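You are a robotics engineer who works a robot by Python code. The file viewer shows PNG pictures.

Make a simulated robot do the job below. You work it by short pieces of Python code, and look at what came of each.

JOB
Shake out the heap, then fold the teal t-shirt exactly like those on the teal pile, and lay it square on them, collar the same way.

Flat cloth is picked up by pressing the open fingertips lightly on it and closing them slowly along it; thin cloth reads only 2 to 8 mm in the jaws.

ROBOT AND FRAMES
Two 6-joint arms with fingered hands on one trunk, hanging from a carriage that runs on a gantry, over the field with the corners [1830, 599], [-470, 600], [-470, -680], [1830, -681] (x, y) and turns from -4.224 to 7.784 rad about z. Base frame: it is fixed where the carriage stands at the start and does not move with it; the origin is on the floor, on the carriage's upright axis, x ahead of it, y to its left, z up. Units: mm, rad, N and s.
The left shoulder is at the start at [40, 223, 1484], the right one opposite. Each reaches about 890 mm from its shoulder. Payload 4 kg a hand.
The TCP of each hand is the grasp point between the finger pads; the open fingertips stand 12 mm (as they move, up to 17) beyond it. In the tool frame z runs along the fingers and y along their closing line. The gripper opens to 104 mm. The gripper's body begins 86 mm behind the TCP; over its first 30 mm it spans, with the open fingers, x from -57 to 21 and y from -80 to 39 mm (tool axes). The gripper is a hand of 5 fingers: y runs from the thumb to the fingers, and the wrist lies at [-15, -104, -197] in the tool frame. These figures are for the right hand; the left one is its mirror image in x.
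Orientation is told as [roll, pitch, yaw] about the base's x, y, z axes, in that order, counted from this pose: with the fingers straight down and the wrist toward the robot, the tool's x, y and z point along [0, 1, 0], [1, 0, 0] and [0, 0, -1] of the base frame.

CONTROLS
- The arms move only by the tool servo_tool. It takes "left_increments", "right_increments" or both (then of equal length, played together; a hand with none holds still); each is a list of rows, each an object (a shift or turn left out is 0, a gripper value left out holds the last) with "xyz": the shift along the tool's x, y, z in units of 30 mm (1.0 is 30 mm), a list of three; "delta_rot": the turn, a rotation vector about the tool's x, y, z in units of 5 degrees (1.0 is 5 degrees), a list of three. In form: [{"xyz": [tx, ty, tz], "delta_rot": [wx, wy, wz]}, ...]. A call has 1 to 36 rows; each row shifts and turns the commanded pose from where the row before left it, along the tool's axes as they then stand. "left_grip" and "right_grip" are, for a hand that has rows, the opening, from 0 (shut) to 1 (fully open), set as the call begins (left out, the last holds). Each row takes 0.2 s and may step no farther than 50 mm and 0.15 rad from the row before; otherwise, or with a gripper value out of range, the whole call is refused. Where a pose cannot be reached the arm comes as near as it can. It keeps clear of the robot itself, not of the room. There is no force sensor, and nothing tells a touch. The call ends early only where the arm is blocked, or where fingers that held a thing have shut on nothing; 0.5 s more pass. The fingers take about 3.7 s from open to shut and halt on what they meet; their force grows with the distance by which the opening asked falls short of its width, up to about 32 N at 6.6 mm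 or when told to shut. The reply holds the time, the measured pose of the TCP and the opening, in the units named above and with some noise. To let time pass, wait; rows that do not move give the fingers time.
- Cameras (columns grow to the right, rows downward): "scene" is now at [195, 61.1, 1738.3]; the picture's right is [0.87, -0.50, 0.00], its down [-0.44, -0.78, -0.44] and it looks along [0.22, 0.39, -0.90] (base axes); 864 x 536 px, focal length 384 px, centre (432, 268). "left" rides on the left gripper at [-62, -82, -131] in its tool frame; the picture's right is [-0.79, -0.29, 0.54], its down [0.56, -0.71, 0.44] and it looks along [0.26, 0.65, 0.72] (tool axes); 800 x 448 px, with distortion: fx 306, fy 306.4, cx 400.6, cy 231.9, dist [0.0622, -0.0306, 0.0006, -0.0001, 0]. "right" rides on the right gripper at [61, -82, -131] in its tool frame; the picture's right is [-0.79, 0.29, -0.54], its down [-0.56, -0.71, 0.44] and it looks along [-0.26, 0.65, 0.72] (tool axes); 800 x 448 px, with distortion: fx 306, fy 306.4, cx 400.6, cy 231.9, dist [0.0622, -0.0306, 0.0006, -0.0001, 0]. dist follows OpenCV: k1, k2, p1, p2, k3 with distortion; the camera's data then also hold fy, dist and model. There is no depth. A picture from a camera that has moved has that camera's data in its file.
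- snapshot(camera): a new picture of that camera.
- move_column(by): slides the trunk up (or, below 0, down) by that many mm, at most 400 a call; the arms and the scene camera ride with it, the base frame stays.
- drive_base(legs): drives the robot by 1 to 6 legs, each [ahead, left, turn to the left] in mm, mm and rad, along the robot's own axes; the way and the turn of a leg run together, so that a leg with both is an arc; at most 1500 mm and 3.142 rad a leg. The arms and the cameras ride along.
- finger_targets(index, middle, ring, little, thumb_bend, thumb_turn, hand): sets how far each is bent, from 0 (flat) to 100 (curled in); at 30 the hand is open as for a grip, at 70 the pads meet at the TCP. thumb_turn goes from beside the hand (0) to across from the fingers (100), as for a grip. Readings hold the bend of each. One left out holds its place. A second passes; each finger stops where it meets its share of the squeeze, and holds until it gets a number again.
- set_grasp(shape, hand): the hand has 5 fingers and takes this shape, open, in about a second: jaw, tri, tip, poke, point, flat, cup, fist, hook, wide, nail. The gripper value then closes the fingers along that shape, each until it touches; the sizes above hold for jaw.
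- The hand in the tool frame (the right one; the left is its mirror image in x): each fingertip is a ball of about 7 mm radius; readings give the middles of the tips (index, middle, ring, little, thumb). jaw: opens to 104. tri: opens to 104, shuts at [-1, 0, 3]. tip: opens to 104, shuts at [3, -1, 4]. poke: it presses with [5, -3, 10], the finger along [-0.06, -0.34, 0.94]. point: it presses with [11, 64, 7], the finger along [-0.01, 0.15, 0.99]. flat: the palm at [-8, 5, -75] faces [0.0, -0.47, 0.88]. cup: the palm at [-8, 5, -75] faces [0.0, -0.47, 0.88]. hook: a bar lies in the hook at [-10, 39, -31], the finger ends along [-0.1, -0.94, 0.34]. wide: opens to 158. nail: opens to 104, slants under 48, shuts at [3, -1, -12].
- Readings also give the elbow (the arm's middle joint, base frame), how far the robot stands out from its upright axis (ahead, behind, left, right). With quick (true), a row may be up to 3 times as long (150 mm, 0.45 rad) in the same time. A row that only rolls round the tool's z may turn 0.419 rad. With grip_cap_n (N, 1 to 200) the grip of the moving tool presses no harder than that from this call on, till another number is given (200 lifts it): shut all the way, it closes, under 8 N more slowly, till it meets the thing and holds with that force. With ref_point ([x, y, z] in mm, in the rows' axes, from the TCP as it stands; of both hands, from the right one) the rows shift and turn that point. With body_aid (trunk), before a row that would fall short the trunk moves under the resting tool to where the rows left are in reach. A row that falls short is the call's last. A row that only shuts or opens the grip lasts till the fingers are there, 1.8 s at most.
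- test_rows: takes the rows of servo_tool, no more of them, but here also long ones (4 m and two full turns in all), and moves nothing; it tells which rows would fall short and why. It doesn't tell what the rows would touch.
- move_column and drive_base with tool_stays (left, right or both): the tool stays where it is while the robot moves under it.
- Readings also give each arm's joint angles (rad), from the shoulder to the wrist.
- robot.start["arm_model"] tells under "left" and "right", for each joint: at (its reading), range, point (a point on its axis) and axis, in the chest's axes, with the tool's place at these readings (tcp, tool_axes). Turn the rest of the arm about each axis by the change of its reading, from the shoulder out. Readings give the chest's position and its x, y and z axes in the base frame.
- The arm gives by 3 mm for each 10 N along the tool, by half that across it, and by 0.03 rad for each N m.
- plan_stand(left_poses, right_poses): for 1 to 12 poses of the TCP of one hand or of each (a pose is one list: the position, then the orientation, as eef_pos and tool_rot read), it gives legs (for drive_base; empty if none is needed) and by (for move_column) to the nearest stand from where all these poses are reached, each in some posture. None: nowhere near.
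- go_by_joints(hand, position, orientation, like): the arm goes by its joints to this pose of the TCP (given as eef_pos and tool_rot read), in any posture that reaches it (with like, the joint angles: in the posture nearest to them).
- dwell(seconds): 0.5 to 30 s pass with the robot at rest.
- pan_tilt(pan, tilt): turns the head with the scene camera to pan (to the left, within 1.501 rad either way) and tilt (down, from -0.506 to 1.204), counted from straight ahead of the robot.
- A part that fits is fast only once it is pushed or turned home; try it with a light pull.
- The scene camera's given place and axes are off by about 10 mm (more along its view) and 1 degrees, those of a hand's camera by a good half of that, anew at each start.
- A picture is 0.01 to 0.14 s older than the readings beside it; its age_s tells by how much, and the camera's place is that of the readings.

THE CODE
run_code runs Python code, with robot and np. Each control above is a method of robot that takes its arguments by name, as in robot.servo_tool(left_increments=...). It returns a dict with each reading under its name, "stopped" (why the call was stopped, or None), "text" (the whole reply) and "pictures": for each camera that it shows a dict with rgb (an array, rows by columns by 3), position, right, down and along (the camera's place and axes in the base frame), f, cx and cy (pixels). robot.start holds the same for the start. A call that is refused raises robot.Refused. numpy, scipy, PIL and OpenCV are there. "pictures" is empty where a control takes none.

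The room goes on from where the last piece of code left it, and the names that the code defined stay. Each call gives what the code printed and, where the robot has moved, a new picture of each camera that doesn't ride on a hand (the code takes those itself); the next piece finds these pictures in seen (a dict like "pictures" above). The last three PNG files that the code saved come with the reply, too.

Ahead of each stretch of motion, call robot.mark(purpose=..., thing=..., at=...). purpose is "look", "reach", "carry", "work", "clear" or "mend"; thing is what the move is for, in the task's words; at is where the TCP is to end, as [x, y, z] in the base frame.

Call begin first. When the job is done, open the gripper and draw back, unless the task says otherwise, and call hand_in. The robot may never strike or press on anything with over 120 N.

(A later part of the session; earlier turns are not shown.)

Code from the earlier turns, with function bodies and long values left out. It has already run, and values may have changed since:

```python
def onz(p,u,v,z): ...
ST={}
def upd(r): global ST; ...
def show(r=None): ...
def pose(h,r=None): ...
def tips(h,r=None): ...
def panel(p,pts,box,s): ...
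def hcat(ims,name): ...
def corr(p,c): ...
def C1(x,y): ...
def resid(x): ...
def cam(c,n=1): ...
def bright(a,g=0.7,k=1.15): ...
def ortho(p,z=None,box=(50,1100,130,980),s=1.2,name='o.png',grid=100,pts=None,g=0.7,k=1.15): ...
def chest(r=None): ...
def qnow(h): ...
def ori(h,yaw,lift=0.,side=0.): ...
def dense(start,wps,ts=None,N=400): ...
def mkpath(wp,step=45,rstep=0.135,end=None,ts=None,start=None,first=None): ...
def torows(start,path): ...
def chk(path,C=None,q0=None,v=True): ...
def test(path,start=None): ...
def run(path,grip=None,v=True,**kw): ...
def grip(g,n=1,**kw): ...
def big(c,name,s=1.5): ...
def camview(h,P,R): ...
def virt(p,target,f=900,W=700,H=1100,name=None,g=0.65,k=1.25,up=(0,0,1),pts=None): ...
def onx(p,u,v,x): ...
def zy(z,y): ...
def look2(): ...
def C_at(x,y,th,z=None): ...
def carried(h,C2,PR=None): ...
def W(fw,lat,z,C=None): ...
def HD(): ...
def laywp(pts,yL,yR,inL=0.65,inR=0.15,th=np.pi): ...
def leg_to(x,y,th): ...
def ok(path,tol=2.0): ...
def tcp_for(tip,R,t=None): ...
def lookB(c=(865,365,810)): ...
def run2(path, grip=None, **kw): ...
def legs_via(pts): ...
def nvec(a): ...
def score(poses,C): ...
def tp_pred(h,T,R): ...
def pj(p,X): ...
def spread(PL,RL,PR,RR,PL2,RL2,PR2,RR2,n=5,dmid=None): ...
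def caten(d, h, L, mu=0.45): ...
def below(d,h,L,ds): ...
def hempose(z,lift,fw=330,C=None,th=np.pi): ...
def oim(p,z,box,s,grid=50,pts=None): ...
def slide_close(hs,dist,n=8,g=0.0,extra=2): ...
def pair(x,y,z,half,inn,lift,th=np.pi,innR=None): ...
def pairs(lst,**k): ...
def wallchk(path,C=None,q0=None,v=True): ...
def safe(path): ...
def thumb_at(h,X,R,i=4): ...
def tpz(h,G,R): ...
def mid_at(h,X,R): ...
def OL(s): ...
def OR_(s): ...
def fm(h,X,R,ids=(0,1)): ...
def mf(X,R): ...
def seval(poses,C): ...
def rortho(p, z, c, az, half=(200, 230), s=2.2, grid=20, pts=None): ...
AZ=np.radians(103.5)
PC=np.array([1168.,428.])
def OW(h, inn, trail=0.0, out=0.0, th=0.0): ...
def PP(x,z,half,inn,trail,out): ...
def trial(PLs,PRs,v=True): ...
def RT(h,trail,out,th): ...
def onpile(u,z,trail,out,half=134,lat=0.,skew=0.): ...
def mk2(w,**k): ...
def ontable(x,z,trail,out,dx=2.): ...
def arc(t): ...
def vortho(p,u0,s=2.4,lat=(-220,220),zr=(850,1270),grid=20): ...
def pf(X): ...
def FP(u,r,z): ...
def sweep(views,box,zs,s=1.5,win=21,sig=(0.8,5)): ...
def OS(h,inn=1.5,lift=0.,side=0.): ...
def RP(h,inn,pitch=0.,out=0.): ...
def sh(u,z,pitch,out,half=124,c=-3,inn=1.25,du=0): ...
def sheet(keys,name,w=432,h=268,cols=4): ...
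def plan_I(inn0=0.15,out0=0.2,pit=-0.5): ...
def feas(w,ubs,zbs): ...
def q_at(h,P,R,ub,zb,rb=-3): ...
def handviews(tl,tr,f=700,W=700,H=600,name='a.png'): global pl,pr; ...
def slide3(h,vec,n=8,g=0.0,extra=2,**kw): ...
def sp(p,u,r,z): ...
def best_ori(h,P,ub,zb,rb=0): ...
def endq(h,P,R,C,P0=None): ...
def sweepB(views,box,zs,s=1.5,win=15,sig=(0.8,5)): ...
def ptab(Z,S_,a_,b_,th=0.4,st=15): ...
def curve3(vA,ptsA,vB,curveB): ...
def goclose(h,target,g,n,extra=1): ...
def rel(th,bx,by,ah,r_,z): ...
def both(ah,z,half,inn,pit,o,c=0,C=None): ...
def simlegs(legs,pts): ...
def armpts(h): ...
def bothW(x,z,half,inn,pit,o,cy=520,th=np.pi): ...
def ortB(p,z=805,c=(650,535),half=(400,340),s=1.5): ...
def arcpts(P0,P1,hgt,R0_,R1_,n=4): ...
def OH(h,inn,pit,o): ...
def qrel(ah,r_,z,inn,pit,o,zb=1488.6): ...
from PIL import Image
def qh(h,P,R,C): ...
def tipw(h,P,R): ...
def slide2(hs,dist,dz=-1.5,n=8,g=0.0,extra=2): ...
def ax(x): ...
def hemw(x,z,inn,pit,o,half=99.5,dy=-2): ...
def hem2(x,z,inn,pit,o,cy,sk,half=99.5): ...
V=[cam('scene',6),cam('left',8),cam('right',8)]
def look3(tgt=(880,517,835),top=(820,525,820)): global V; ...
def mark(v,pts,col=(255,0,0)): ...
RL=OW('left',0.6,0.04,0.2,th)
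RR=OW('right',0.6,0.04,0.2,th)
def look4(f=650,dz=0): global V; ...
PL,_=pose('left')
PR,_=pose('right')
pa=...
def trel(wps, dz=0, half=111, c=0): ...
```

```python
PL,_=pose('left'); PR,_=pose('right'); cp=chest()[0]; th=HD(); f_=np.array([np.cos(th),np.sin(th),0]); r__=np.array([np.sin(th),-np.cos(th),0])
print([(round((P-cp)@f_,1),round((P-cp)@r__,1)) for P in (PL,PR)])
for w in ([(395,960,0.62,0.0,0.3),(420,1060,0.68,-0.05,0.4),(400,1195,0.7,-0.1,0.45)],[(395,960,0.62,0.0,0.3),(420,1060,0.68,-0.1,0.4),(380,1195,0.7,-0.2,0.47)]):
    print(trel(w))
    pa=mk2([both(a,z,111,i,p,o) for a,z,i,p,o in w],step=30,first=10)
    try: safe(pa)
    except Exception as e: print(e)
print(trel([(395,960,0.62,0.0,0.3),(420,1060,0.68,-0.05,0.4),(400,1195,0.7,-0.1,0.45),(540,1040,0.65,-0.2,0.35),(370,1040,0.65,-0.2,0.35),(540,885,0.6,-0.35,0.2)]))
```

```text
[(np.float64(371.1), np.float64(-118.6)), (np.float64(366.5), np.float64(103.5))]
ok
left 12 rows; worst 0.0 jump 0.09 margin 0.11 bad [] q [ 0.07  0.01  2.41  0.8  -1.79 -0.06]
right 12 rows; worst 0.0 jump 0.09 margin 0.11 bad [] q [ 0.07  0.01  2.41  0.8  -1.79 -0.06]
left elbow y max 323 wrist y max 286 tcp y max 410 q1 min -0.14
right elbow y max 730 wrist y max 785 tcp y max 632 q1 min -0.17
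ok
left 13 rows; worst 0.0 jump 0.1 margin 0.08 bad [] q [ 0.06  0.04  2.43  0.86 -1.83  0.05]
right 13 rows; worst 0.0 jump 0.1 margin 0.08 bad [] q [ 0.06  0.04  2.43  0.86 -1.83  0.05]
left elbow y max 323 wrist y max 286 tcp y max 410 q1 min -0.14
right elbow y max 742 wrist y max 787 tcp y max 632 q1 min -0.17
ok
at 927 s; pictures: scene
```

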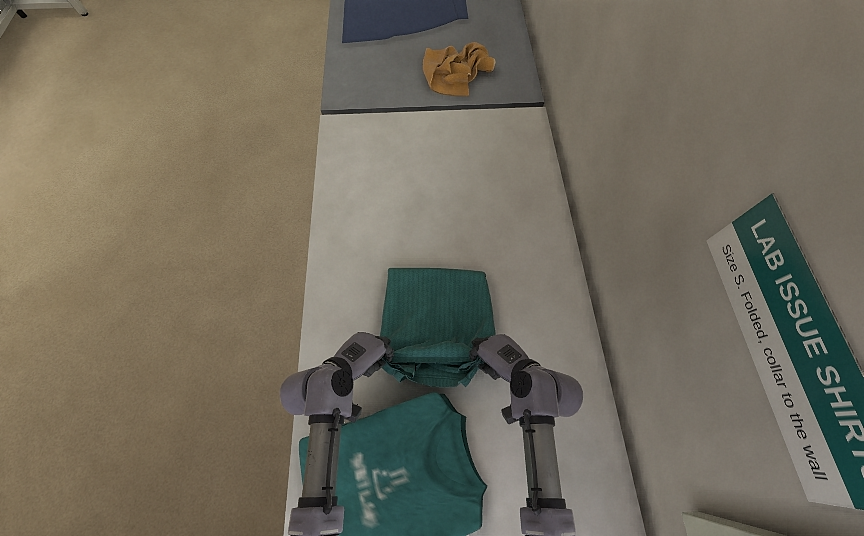

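```python
w=[(400,960,0.62,0.0,0.3),(440,1060,0.66,-0.05,0.38),(440,1195,0.68,-0.1,0.42)]
pa=mk2([both(a,z,111,i,p,o,-3) for a,z,i,p,o in w],step=24,first=8,end=10); safe(pa)
robot.mark(purpose="carry",thing="teal t-shirt (folded)",at=pa['right'][-1][0].tolist())
run(pa)
print(ST['left_bend'],ST['right_bend'])
look4(f=420,dz=-50)
M=(pose('left')[0]+pose('right')[0])/2
virt(V[0],M+[0,0,-120],f=1400,W=900,H=700,up=(-1,0,0),name='s.png');
```

```text
left 16 rows; worst 0.2 jump 0.06 margin 0.2 bad [] q [ 0.18 -0.02  2.28  0.74 -1.81 -0.09]
right 16 rows; worst 0.2 jump 0.06 margin 0.18 bad [] q [ 0.19 -0.06  2.28  0.71 -1.82 -0.11]
left elbow y max 322 wrist y max 286 tcp y max 408 q1 min -0.13
right elbow y max 710 wrist y max 778 tcp y max 630 q1 min -0.18
left at [ 859.8  408.7 1194.3] err [-1.2  0.2 -0.7] 0.008 gap 5.3 t 931.0
right at [ 872.9  629.4 1195.1] err [ 0.6 -0.8  0.1] 0.006 gap 5.3 t 931.0
[66.0, 65.0, 71.0, 71.0, 68.0, 100.0] [66.0, 64.0, 68.0, 71.0, 68.0, 100.0]
at 932 s; pictures: scene, h.png, s.png
```

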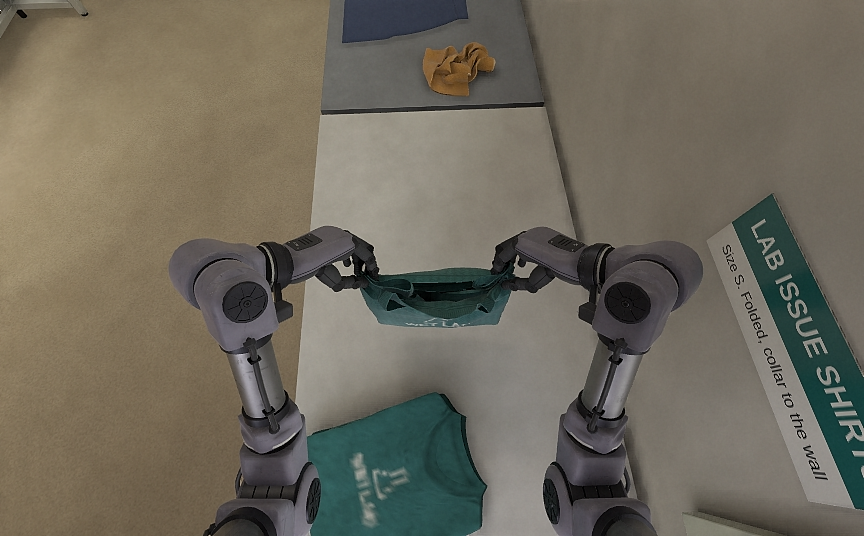

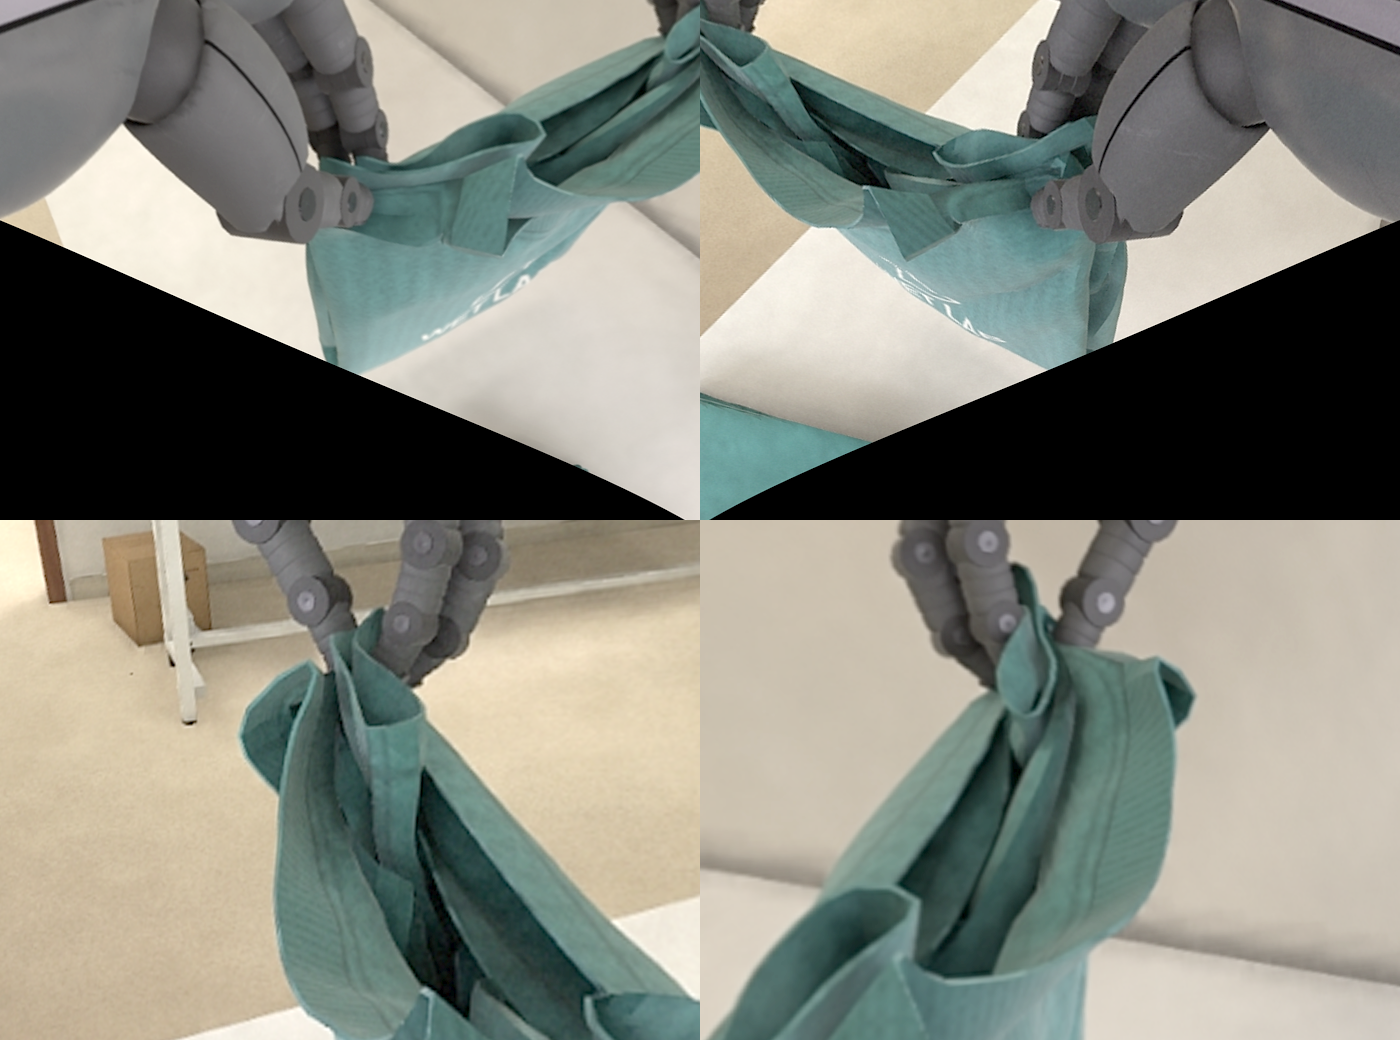

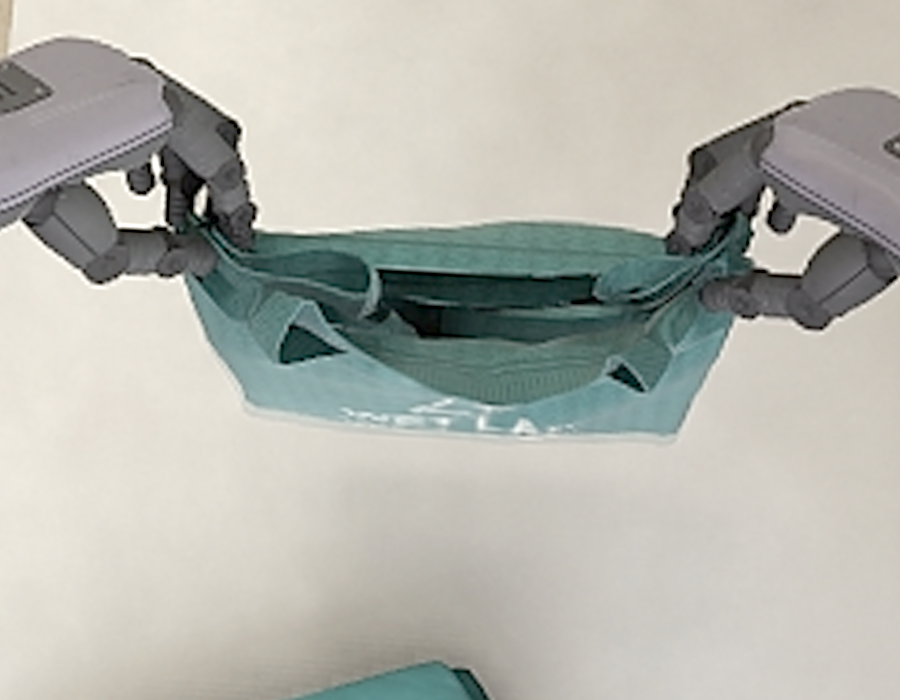

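```python
vs=virt(V[0],M+[0,0,-120],f=1400,W=900,H=700,up=(-1,0,0))
vl=virt(V[1],M+[0,-60,-260],f=600,W=700,H=600); vr=virt(V[2],M+[0,60,-260],f=600,W=700,H=600)
hcat([vl['im'],vr['im']],'h2.png')
for uv in [(245,410),(678,440)]:
    print([onz(vs,*uv,z).round().tolist() for z in (860,880,900,920)])
tgt=FP(-205-440,-3,0); print(tgt)
legs=legs_via([(tgt[0],tgt[1],AZ)]); print(legs)
lo,hi,e=simlegs(legs,armpts('left')+armpts('right')); print(lo,hi,e)
```

```text
[[838.0, 388.0, 860.0], [843.0, 390.0, 880.0], [849.0, 393.0, 900.0], [855.0, 395.0, 920.0]]
[[856.0, 677.0, 860.0], [862.0, 673.0, 880.0], [867.0, 669.0, 900.0], [872.0, 665.0, 920.0]]
[1315.655 -199.879    0.   ]
[[-487.18395116839685, 570.538387775363, -1.2841548120428778]]
[[1075. -119. 1156.]
 [ 910.  113. 1350.]
 [ 867.  202. 1194.]
 [1197.  -24. 1157.]
 [ 954.  231. 1351.]
 [ 885.  252. 1195.]] [[1194.  284. 1156.]
 [ 972.  253. 1350.]
 [1102.  408. 1194.]
 [1500.  696. 1157.]
 [1477.  774. 1351.]
 [1317.  628. 1195.]] (1316, -200, 1.806)
at 932 s; pictures: h2.png
```

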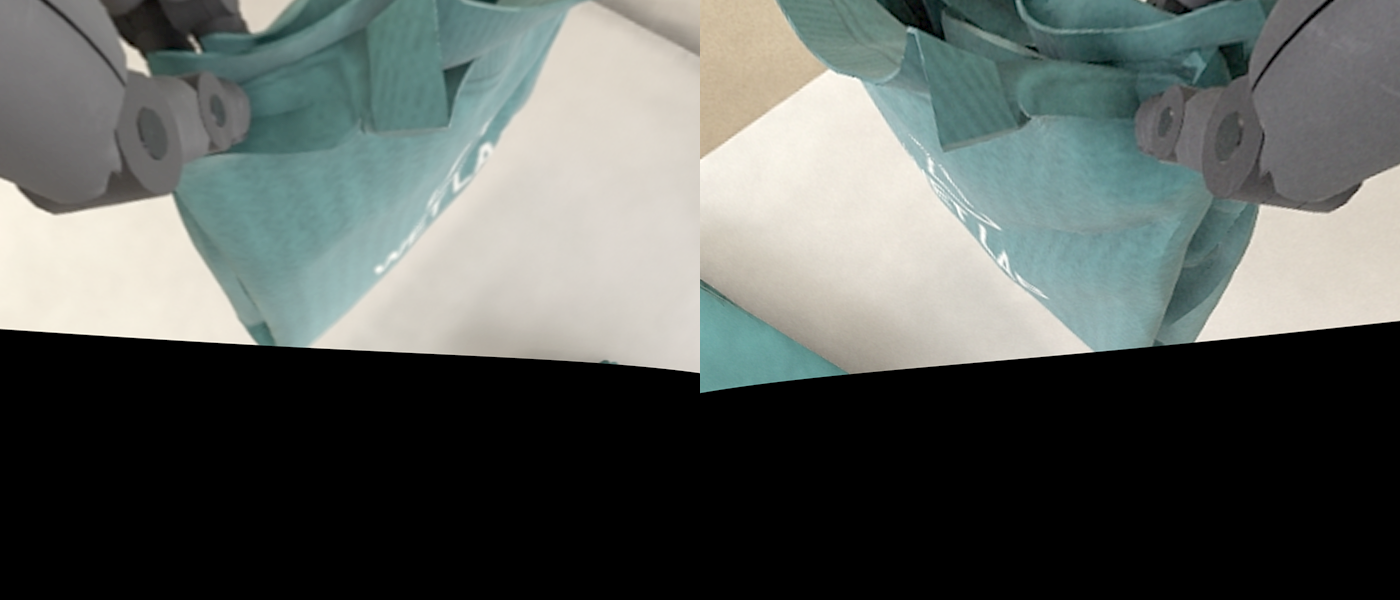

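```python
pa=mk2([both(440,1215,111,0.68,-0.1,0.43,-3)],step=12); safe(pa)
robot.mark(purpose="carry",thing="teal t-shirt (folded) to the teal pile",at=FP(-205,108,1215).tolist())
run(pa)
tgt=FP(-205-440,0,0); legs=legs_via([(tgt[0],tgt[1],AZ)]); assert abs(legs[0][2]+1.28)<0.03
r=upd(robot.drive_base(legs=legs)); show(); print(r.get('stopped'))
print(pf(pose('left')[0]),pf(pose('right')[0]),pf(chest()[0]),HD()-AZ)
p=cam('scene',4); rortho(p,858,PC,AZ,half=(220,280),s=2.0).save('o.png')
```

```text
left 2 rows; worst 0.0 jump 0.03 margin 0.17 bad [] q [ 0.22 -0.01  2.31  0.77 -1.84 -0.03]
right 2 rows; worst 0.0 jump 0.03 margin 0.15 bad [] q [ 0.22 -0.05  2.3   0.74 -1.86 -0.05]
left elbow y max 290 wrist y max 254 tcp y max 409 q1 min -0.02
right elbow y max 714 wrist y max 780 tcp y max 630 q1 min -0.06
left at [ 861.1  408.5 1214.3] err [ 0.2  0.1 -0.7] 0.005 gap 5.3 t 933.3
right at [ 872.1  630.6 1215.5] err [-0.1  0.5  0.5] 0.001 gap 5.3 t 933.3
time_s 937.5; left_eef_pos [1122.3, 224.8, 1214.1]; left_tool_rot [-0.398, -0.187, 1.145]; left_finger_gap 0.6; right_eef_pos [1340.1, 268.1, 1214.9]; right_tool_rot [0.403, -0.185, 2.389]; right_finger_gap 4.3; robot x, y, heading [1314.5, -186.7, 1.764]; chest position [1319.5, -184.7, 1488.6]; trunk travel left (down, up) [-662.0, 138.0]; 
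None
[-186.9  -91.9 1214.1] [-195.7  130.  1214.9] [-631.1    4.3 1488.6] -0.04057737976406606
at 938 s; pictures: scene, o.png
```

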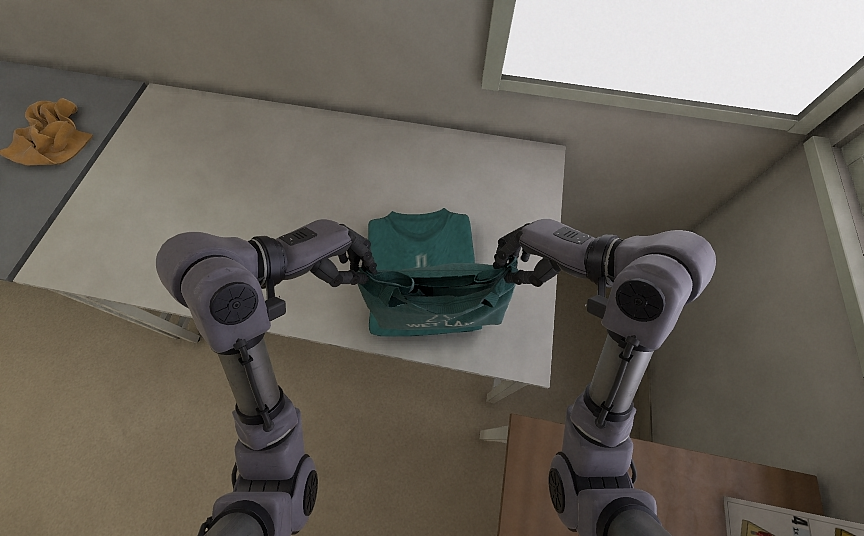

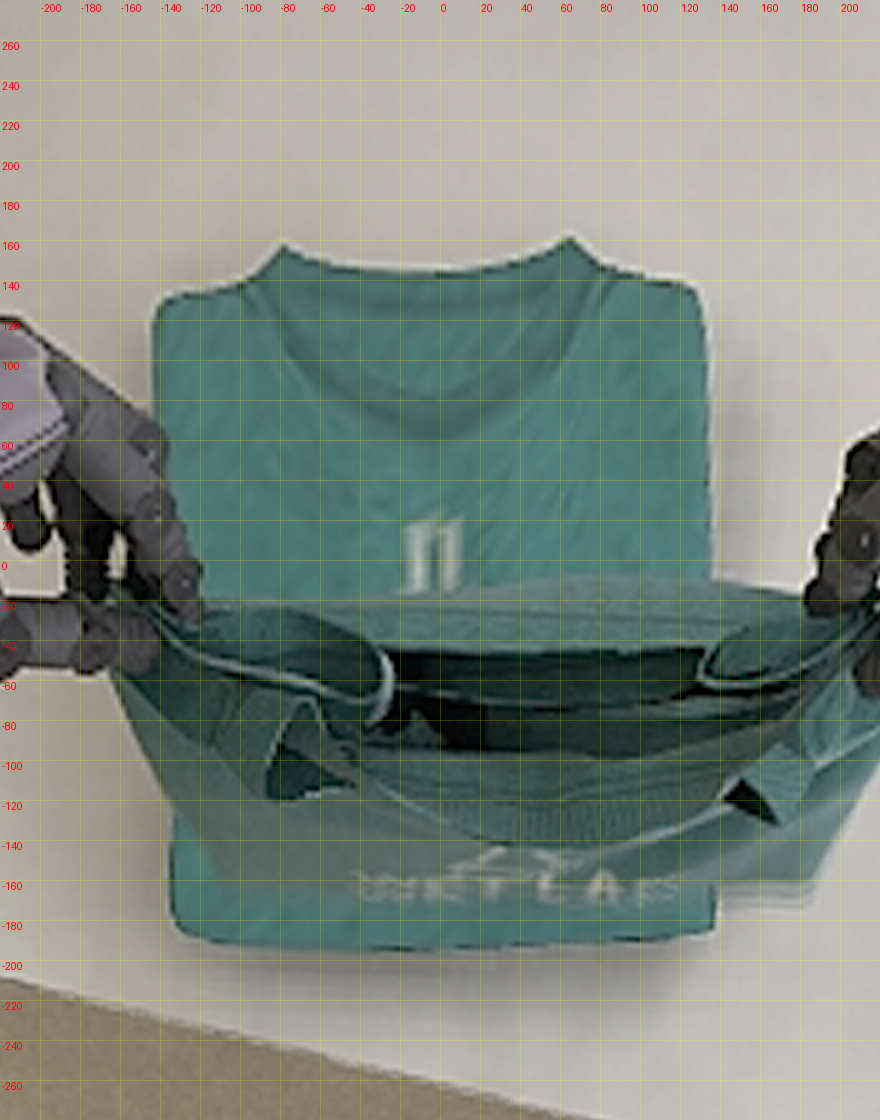

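```python
print(ST['left_bend'],ST['right_bend'])
look4(f=520,dz=-20)
M=(pose('left')[0]+pose('right')[0])/2
vs=virt(V[0],M+[0,0,-120],f=1500,W=900,H=600,up=(np.cos(AZ),np.sin(AZ),0),name='s.png')
```

```text
[65.0, 66.0, 71.0, 72.0, 70.0, 100.0] [66.0, 63.0, 70.0, 71.0, 68.0, 100.0]
at 942 s; pictures: h.png, s.png
```

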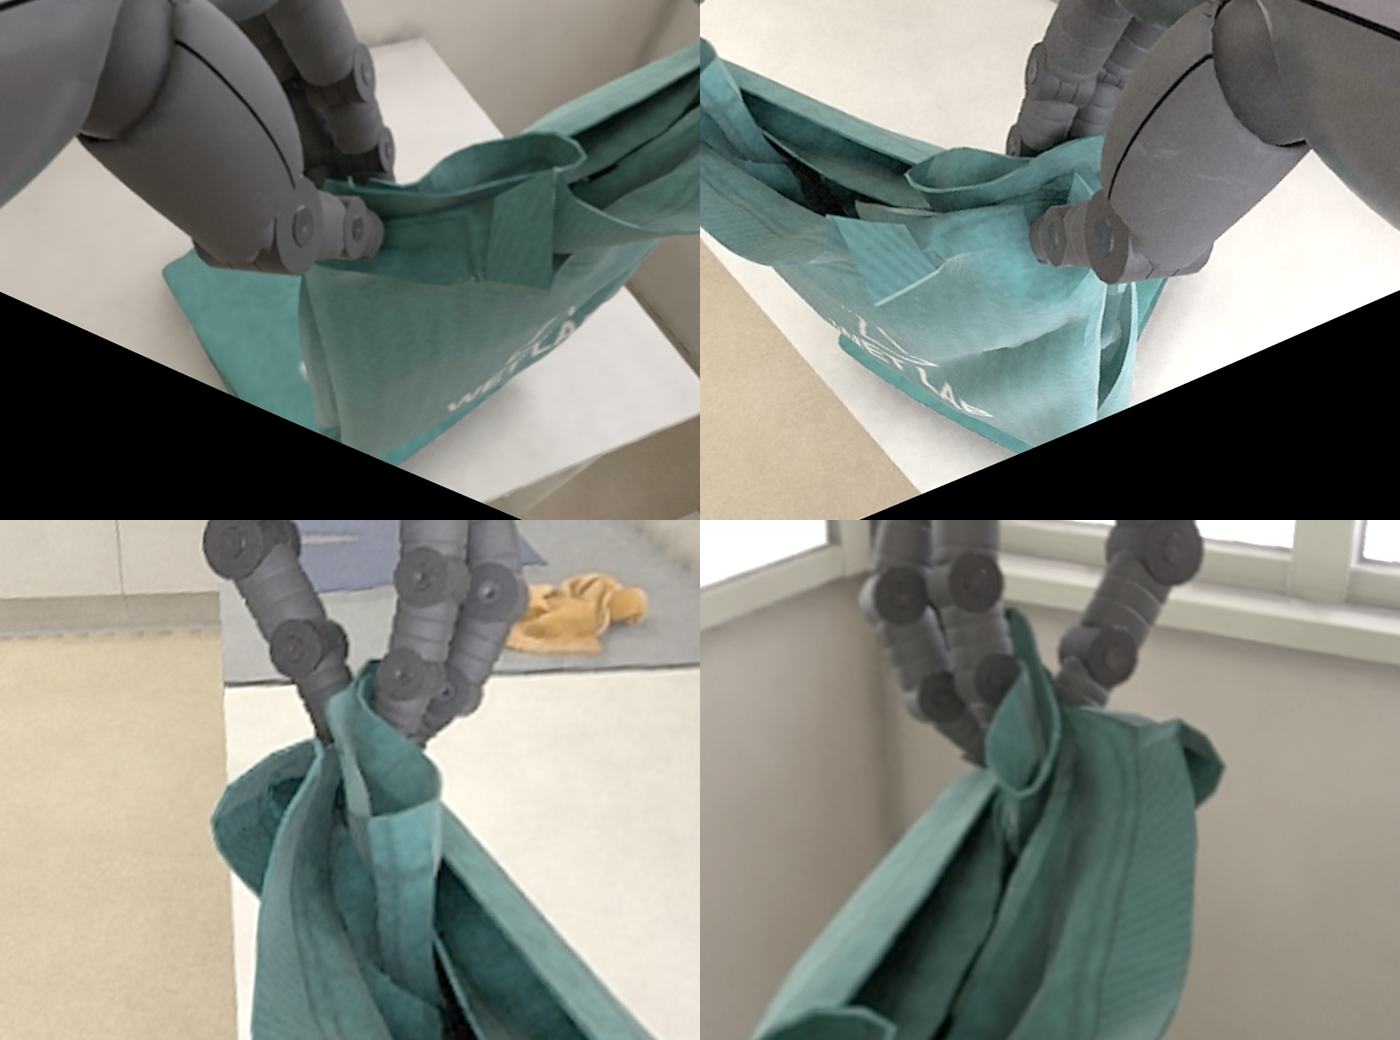

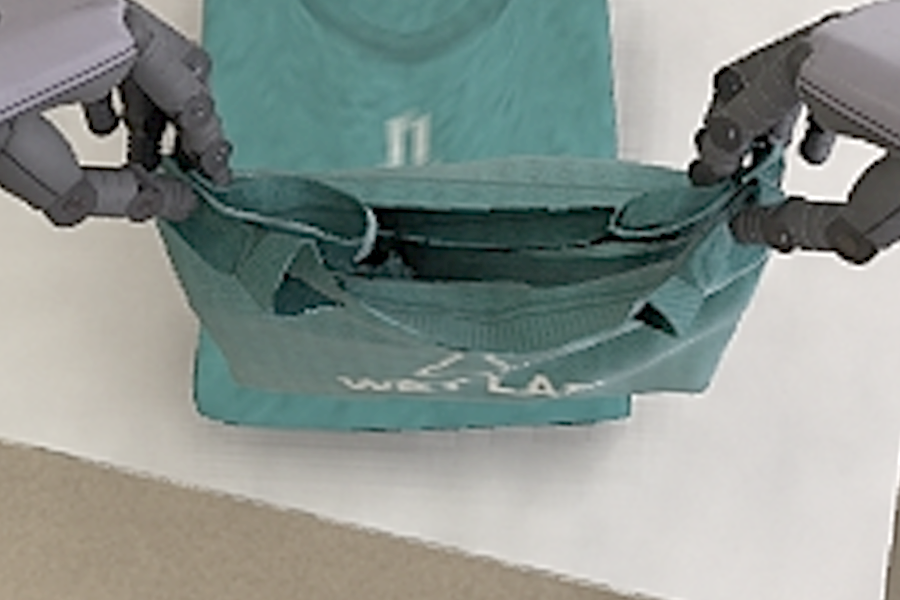

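```python
def pw(u,z,inn,pit,o,c=-17,half=111,oR=None): return (FP(u,c-half,z),RP('left',inn,pit,o)),(FP(u,c+half,z),RP('right',inn,pit,o if oR is None else oR))
w=[pw(-203,1200,0.68,-0.1,0.43,-15,oR=0.5),pw(-201,1178,0.68,-0.1,0.43,oR=0.5),pw(-178,1148,0.68,-0.1,0.42,oR=0.5),pw(-130,1102,0.68,-0.12,0.4,oR=0.46),pw(-72,1047,0.66,-0.15,0.36,oR=0.42)]
pa=mk2(w,step=16,first=8,end=10); safe(pa)
robot.mark(purpose="carry",thing="teal t-shirt (folded) onto the teal pile",at=FP(120,94,885).tolist())
run(pa)
print(ST['left_bend'],ST['right_bend'])
V=[cam('scene',3),cam('left',2),cam('right',2)]
rortho(V[0],875,PC,AZ,half=(220,260),s=2.0).save('o.png')
M=(pose('left')[0]+pose('right')[0])/2
hcat([virt(V[1],M+[0,0,-100],f=400,W=700,H=600)['im'],virt(V[2],M+[0,0,-100],f=400,W=700,H=600)['im']],'h.png')
```

```text
left 17 rows; worst 0.0 jump 0.08 margin 0.15 bad [] q [ 0.35  0.06  1.57  0.72 -1.42 -0.4 ]
right 17 rows; worst 0.2 jump 0.08 margin 0.14 bad [] q [ 0.4  -0.12  1.46  0.63 -1.41 -0.46]
left elbow y max -51 wrist y max 248 tcp y max 328 q1 min 0.04
right elbow y max 47 wrist y max 366 tcp y max 380 q1 min -0.16
left at [1060.4  327.7 1046.4] err [ 0.1 -0.4 -0.6] 0.004 gap 0.6 t 947.9
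right at [1276.7  379.7 1047.2] err [ 0.5 -0.2  0.2] 0.004 gap 4.3 t 947.9
[65.0, 66.0, 71.0, 72.0, 70.0, 100.0] [66.0, 63.0, 70.0, 71.0, 68.0, 100.0]
at 949 s; pictures: scene, o.png, h.png
```

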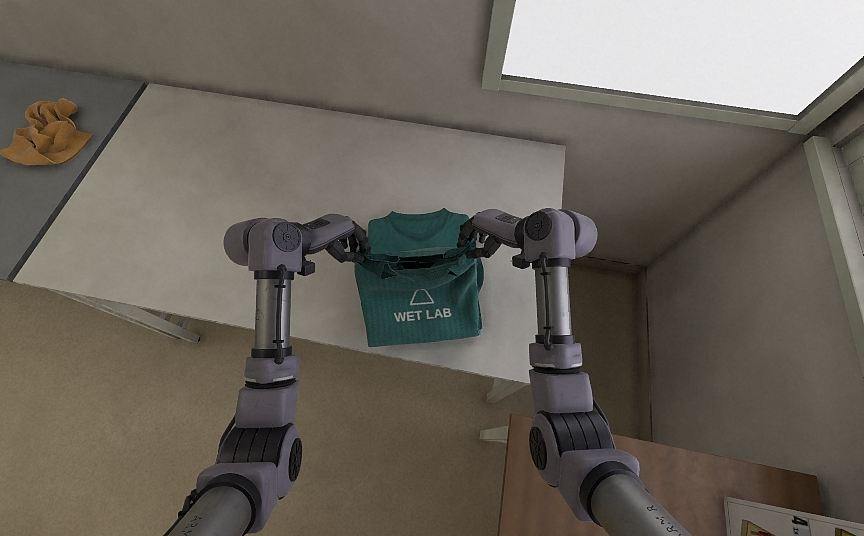

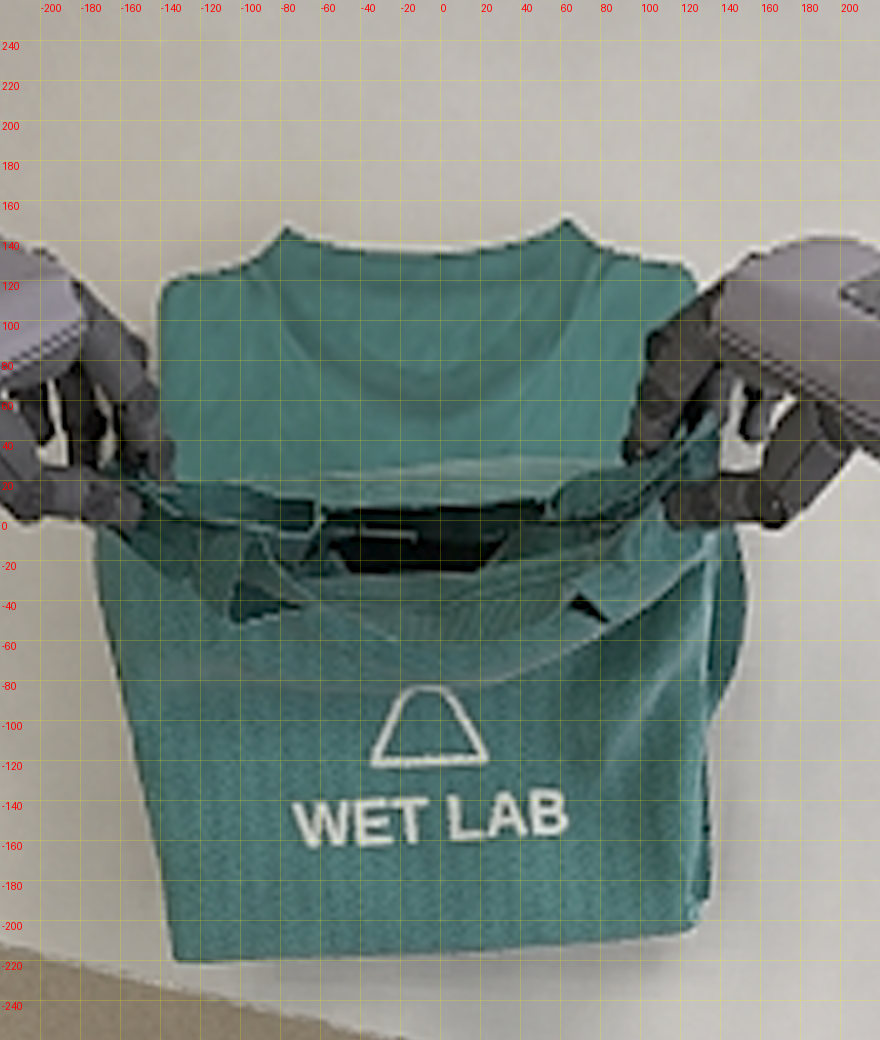

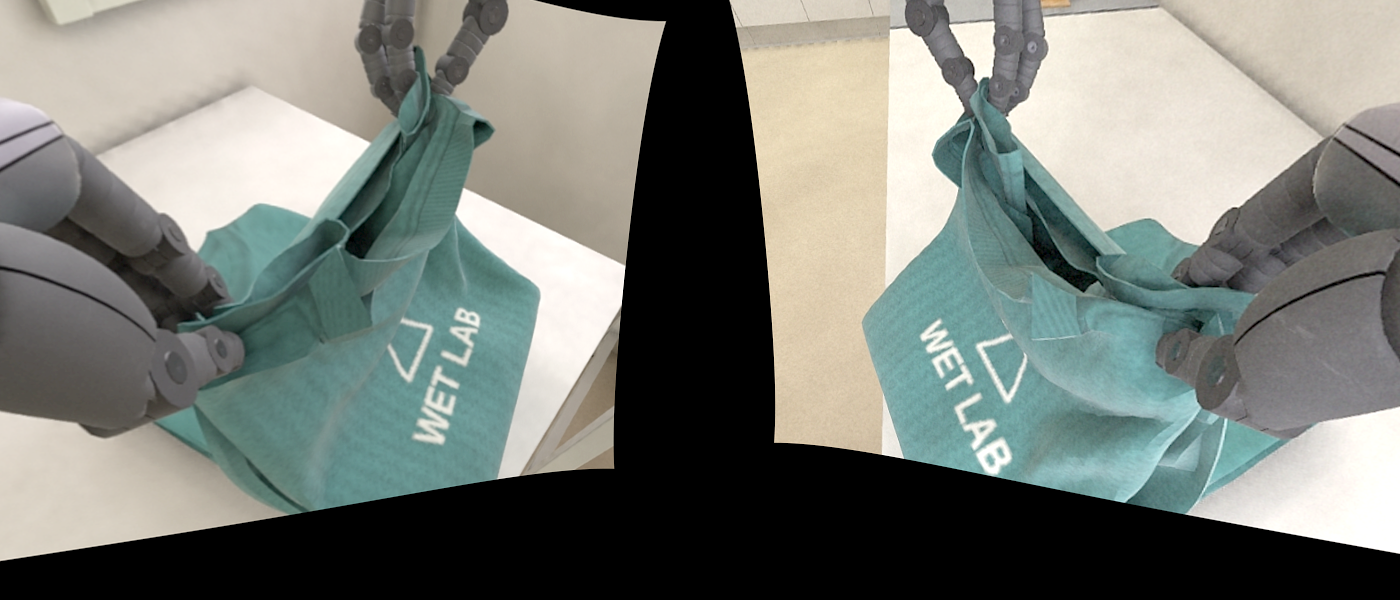

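```python
tgt=FP(-415,-17,0); legs=legs_via([(tgt[0],tgt[1],AZ)]); print(legs); assert 190<legs[0][0]<240 and abs(legs[0][2])<0.06
r=upd(robot.drive_base(legs=legs,tool_stays='both')); show(); print(r.get('stopped'))
print(pf(pose('left')[0]),pf(pose('right')[0]),pf(chest()[0]),HD()-AZ)
w=[pw(-10,1010,0.66,-0.18,0.33),pw(55,965,0.63,-0.22,0.28),pw(95,925,0.6,-0.28,0.22)]
pa=mk2(w,step=16,first=8,end=8); safe(pa)
run(pa)
print(ST['left_bend'],ST['right_bend'])
def look5(z=875):
    global V
    V=[cam('scene',4),cam('left',3),cam('right',3)]
    rortho(V[0],z,PC,AZ,half=(220,240),s=2.2).save('o.png')
    M=(pose('left')[0]+pose('right')[0])/2; M=FP(min(pf(M)[0],130)-20,-4,880)
    Image.fromarray(np.vstack([np.array(virt(V[1],M,f=520,W=1300,H=560)['im']),np.array(virt(V[2],M,f=520,W=1300,H=560)['im'])])).save('h.png')
look5()
```

```text
[[215.84683028826123, 25.557753583839595, 0.040891072489701585]]
time_s 954.1; left_eef_pos [1059.9, 327.6, 1046.8]; left_tool_rot [-0.381, -0.092, 1.194]; left_finger_gap 0.6; right_eef_pos [1276.0, 379.2, 1046.8]; right_tool_rot [0.426, -0.131, 2.412]; right_finger_gap 4.3; robot x, y, heading [1249.3, 17.2, 1.806]; chest position [1248.2, 20.1, 1488.6]; trunk travel left (down, up) [-662.0, 138.0]; 
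None
[ -72.4 -128.6 1046.8] [ -72.7   93.6 1046.8] [-415.4  -17.2 1488.6] 0.0012829423736386847
left 14 rows; worst 0.1 jump 0.09 margin 0.28 bad [] q [ 0.31 -0.12  1.28  0.43 -1.29 -0.5 ]
right 14 rows; worst 0.0 jump 0.09 margin 0.29 bad [] q [ 0.31 -0.11  1.28  0.44 -1.29 -0.5 ]
left elbow y max 145 wrist y max 439 tcp y max 490 q1 min -0.12
right elbow y max 231 wrist y max 544 tcp y max 542 q1 min -0.11
left at [1021.9  490.2  925.4] err [ 0.5 -0.3  0.4] 0.005 gap 0.6 t 957.7
right at [1237.4  542.   925.8] err [ 0.2 -0.3  0.8] 0.005 gap 3.7 t 957.7
[65.0, 66.0, 71.0, 72.0, 70.0, 100.0] [67.0, 63.0, 71.0, 71.0, 68.0, 100.0]
at 959 s; pictures: scene, o.png, h.png
```

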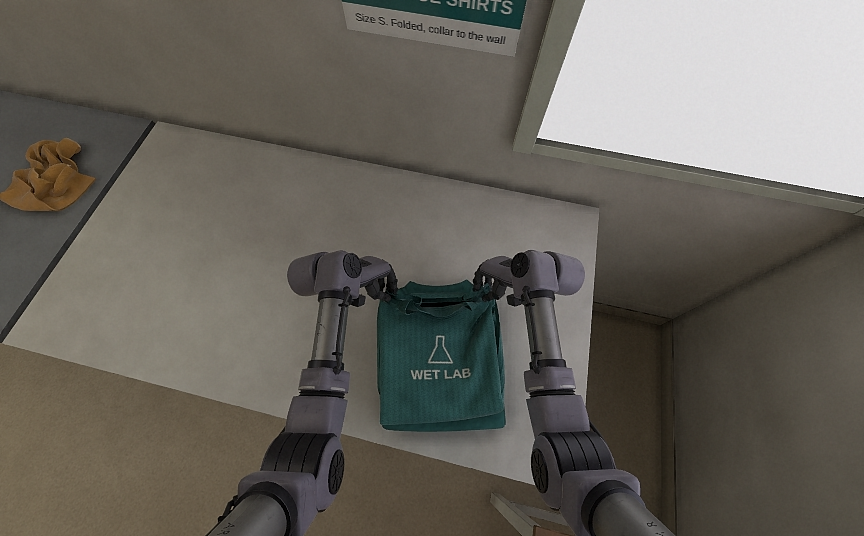

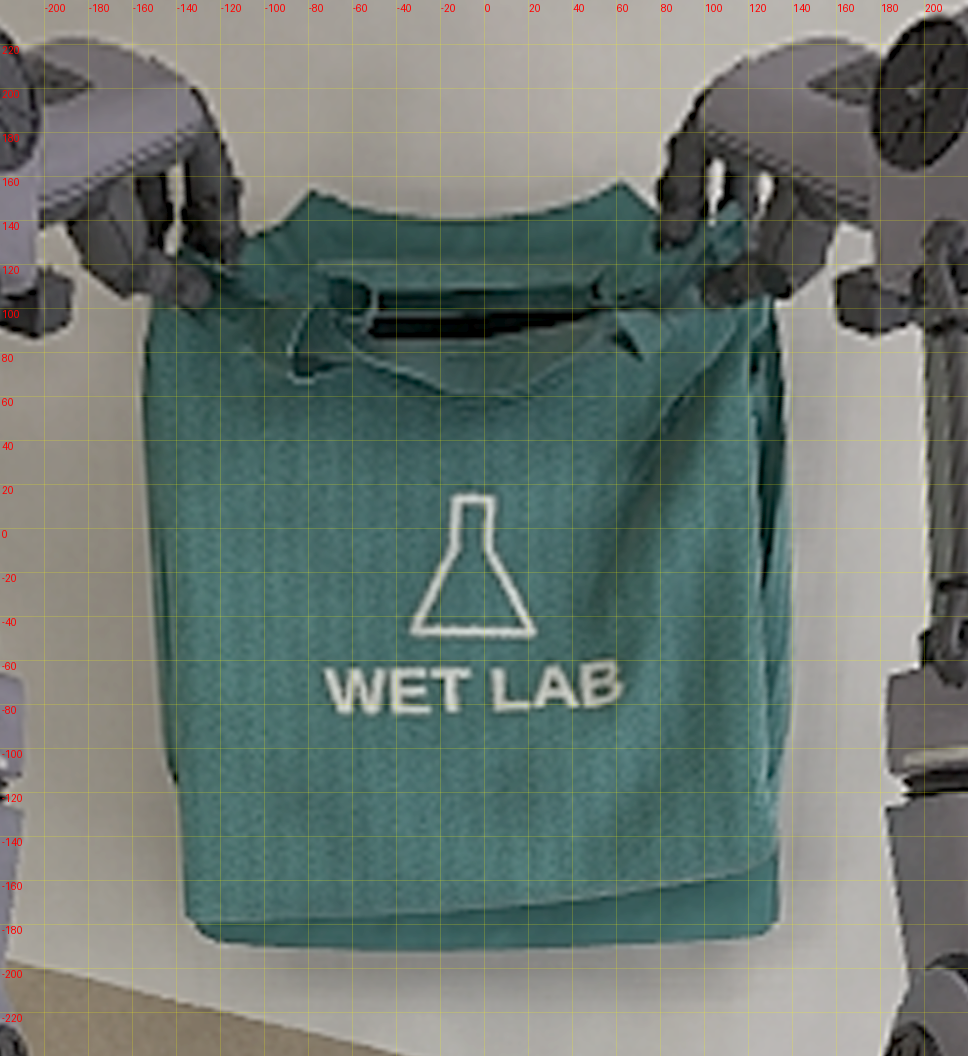

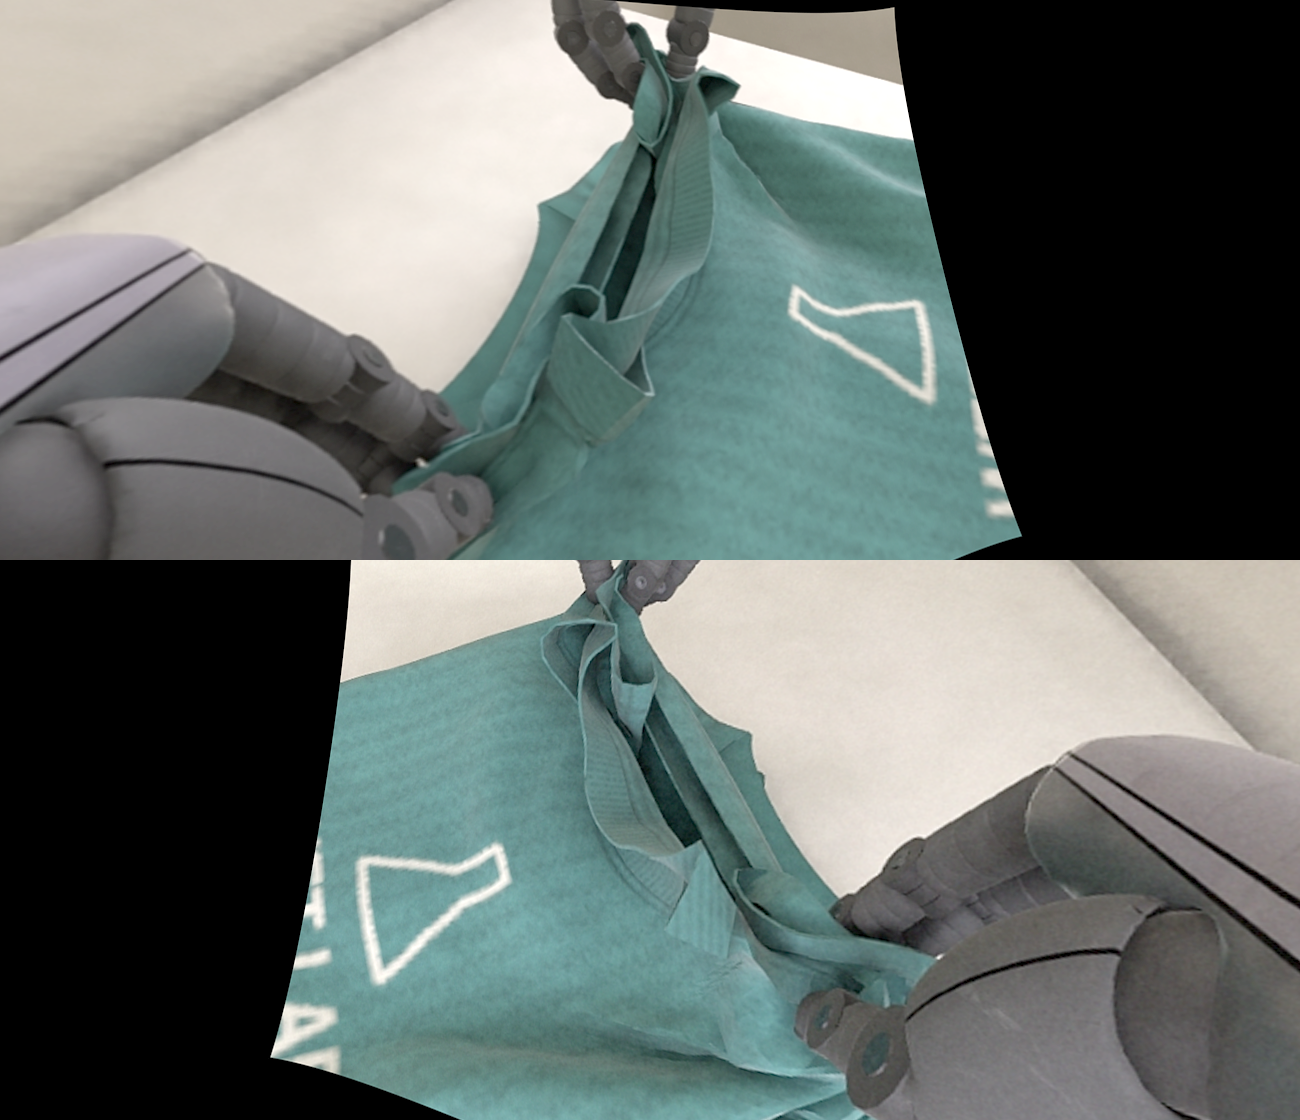

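```python
def pw2(uL,uR,z,inn,pit,o,c=-10,half=111): return (FP(uL,c-half,z),RP('left',inn,pit,o)),(FP(uR,c+half,z),RP('right',inn,pit,o))
w=[pw2(103,96,905,0.58,-0.42,0.2,-12),pw2(106,96,886,0.55,-0.55,0.18,-9,112)]
pa=mk2(w,step=9); safe(pa)
run(pa)
for h in ('left','right'): print(h,[pf(t).round().tolist() for t in tips(h)])
look5()
```

```text
left 5 rows; worst 0.2 jump 0.18 margin 0.28 bad [] q [ 0.63 -0.12  0.65  0.39 -1.21 -0.42]
right 5 rows; worst 0.1 jump 0.15 margin 0.29 bad [] q [ 0.56 -0.1   0.77  0.4  -1.27 -0.42]
left elbow y max 235 wrist y max 504 tcp y max 503 q1 min -0.12
right elbow y max 306 wrist y max 594 tcp y max 545 q1 min -0.11
left at [1024.1  504.4  886.9] err [-1.5  1.6  0.9] 0.002 gap 0.3 t 962.5
right at [1245.1  546.9  886.8] err [-0.6  1.5  0.8] 0.005 gap 3.7 t 962.5
left [[112.0, -111.0, 881.0], [117.0, -124.0, 875.0], [118.0, -143.0, 876.0], [132.0, -160.0, 878.0], [103.0, -122.0, 888.0]]
right [[101.0, 92.0, 882.0], [111.0, 103.0, 871.0], [109.0, 124.0, 876.0], [124.0, 140.0, 877.0], [93.0, 107.0, 887.0]]
at 963 s; pictures: scene, o.png, h.png
```

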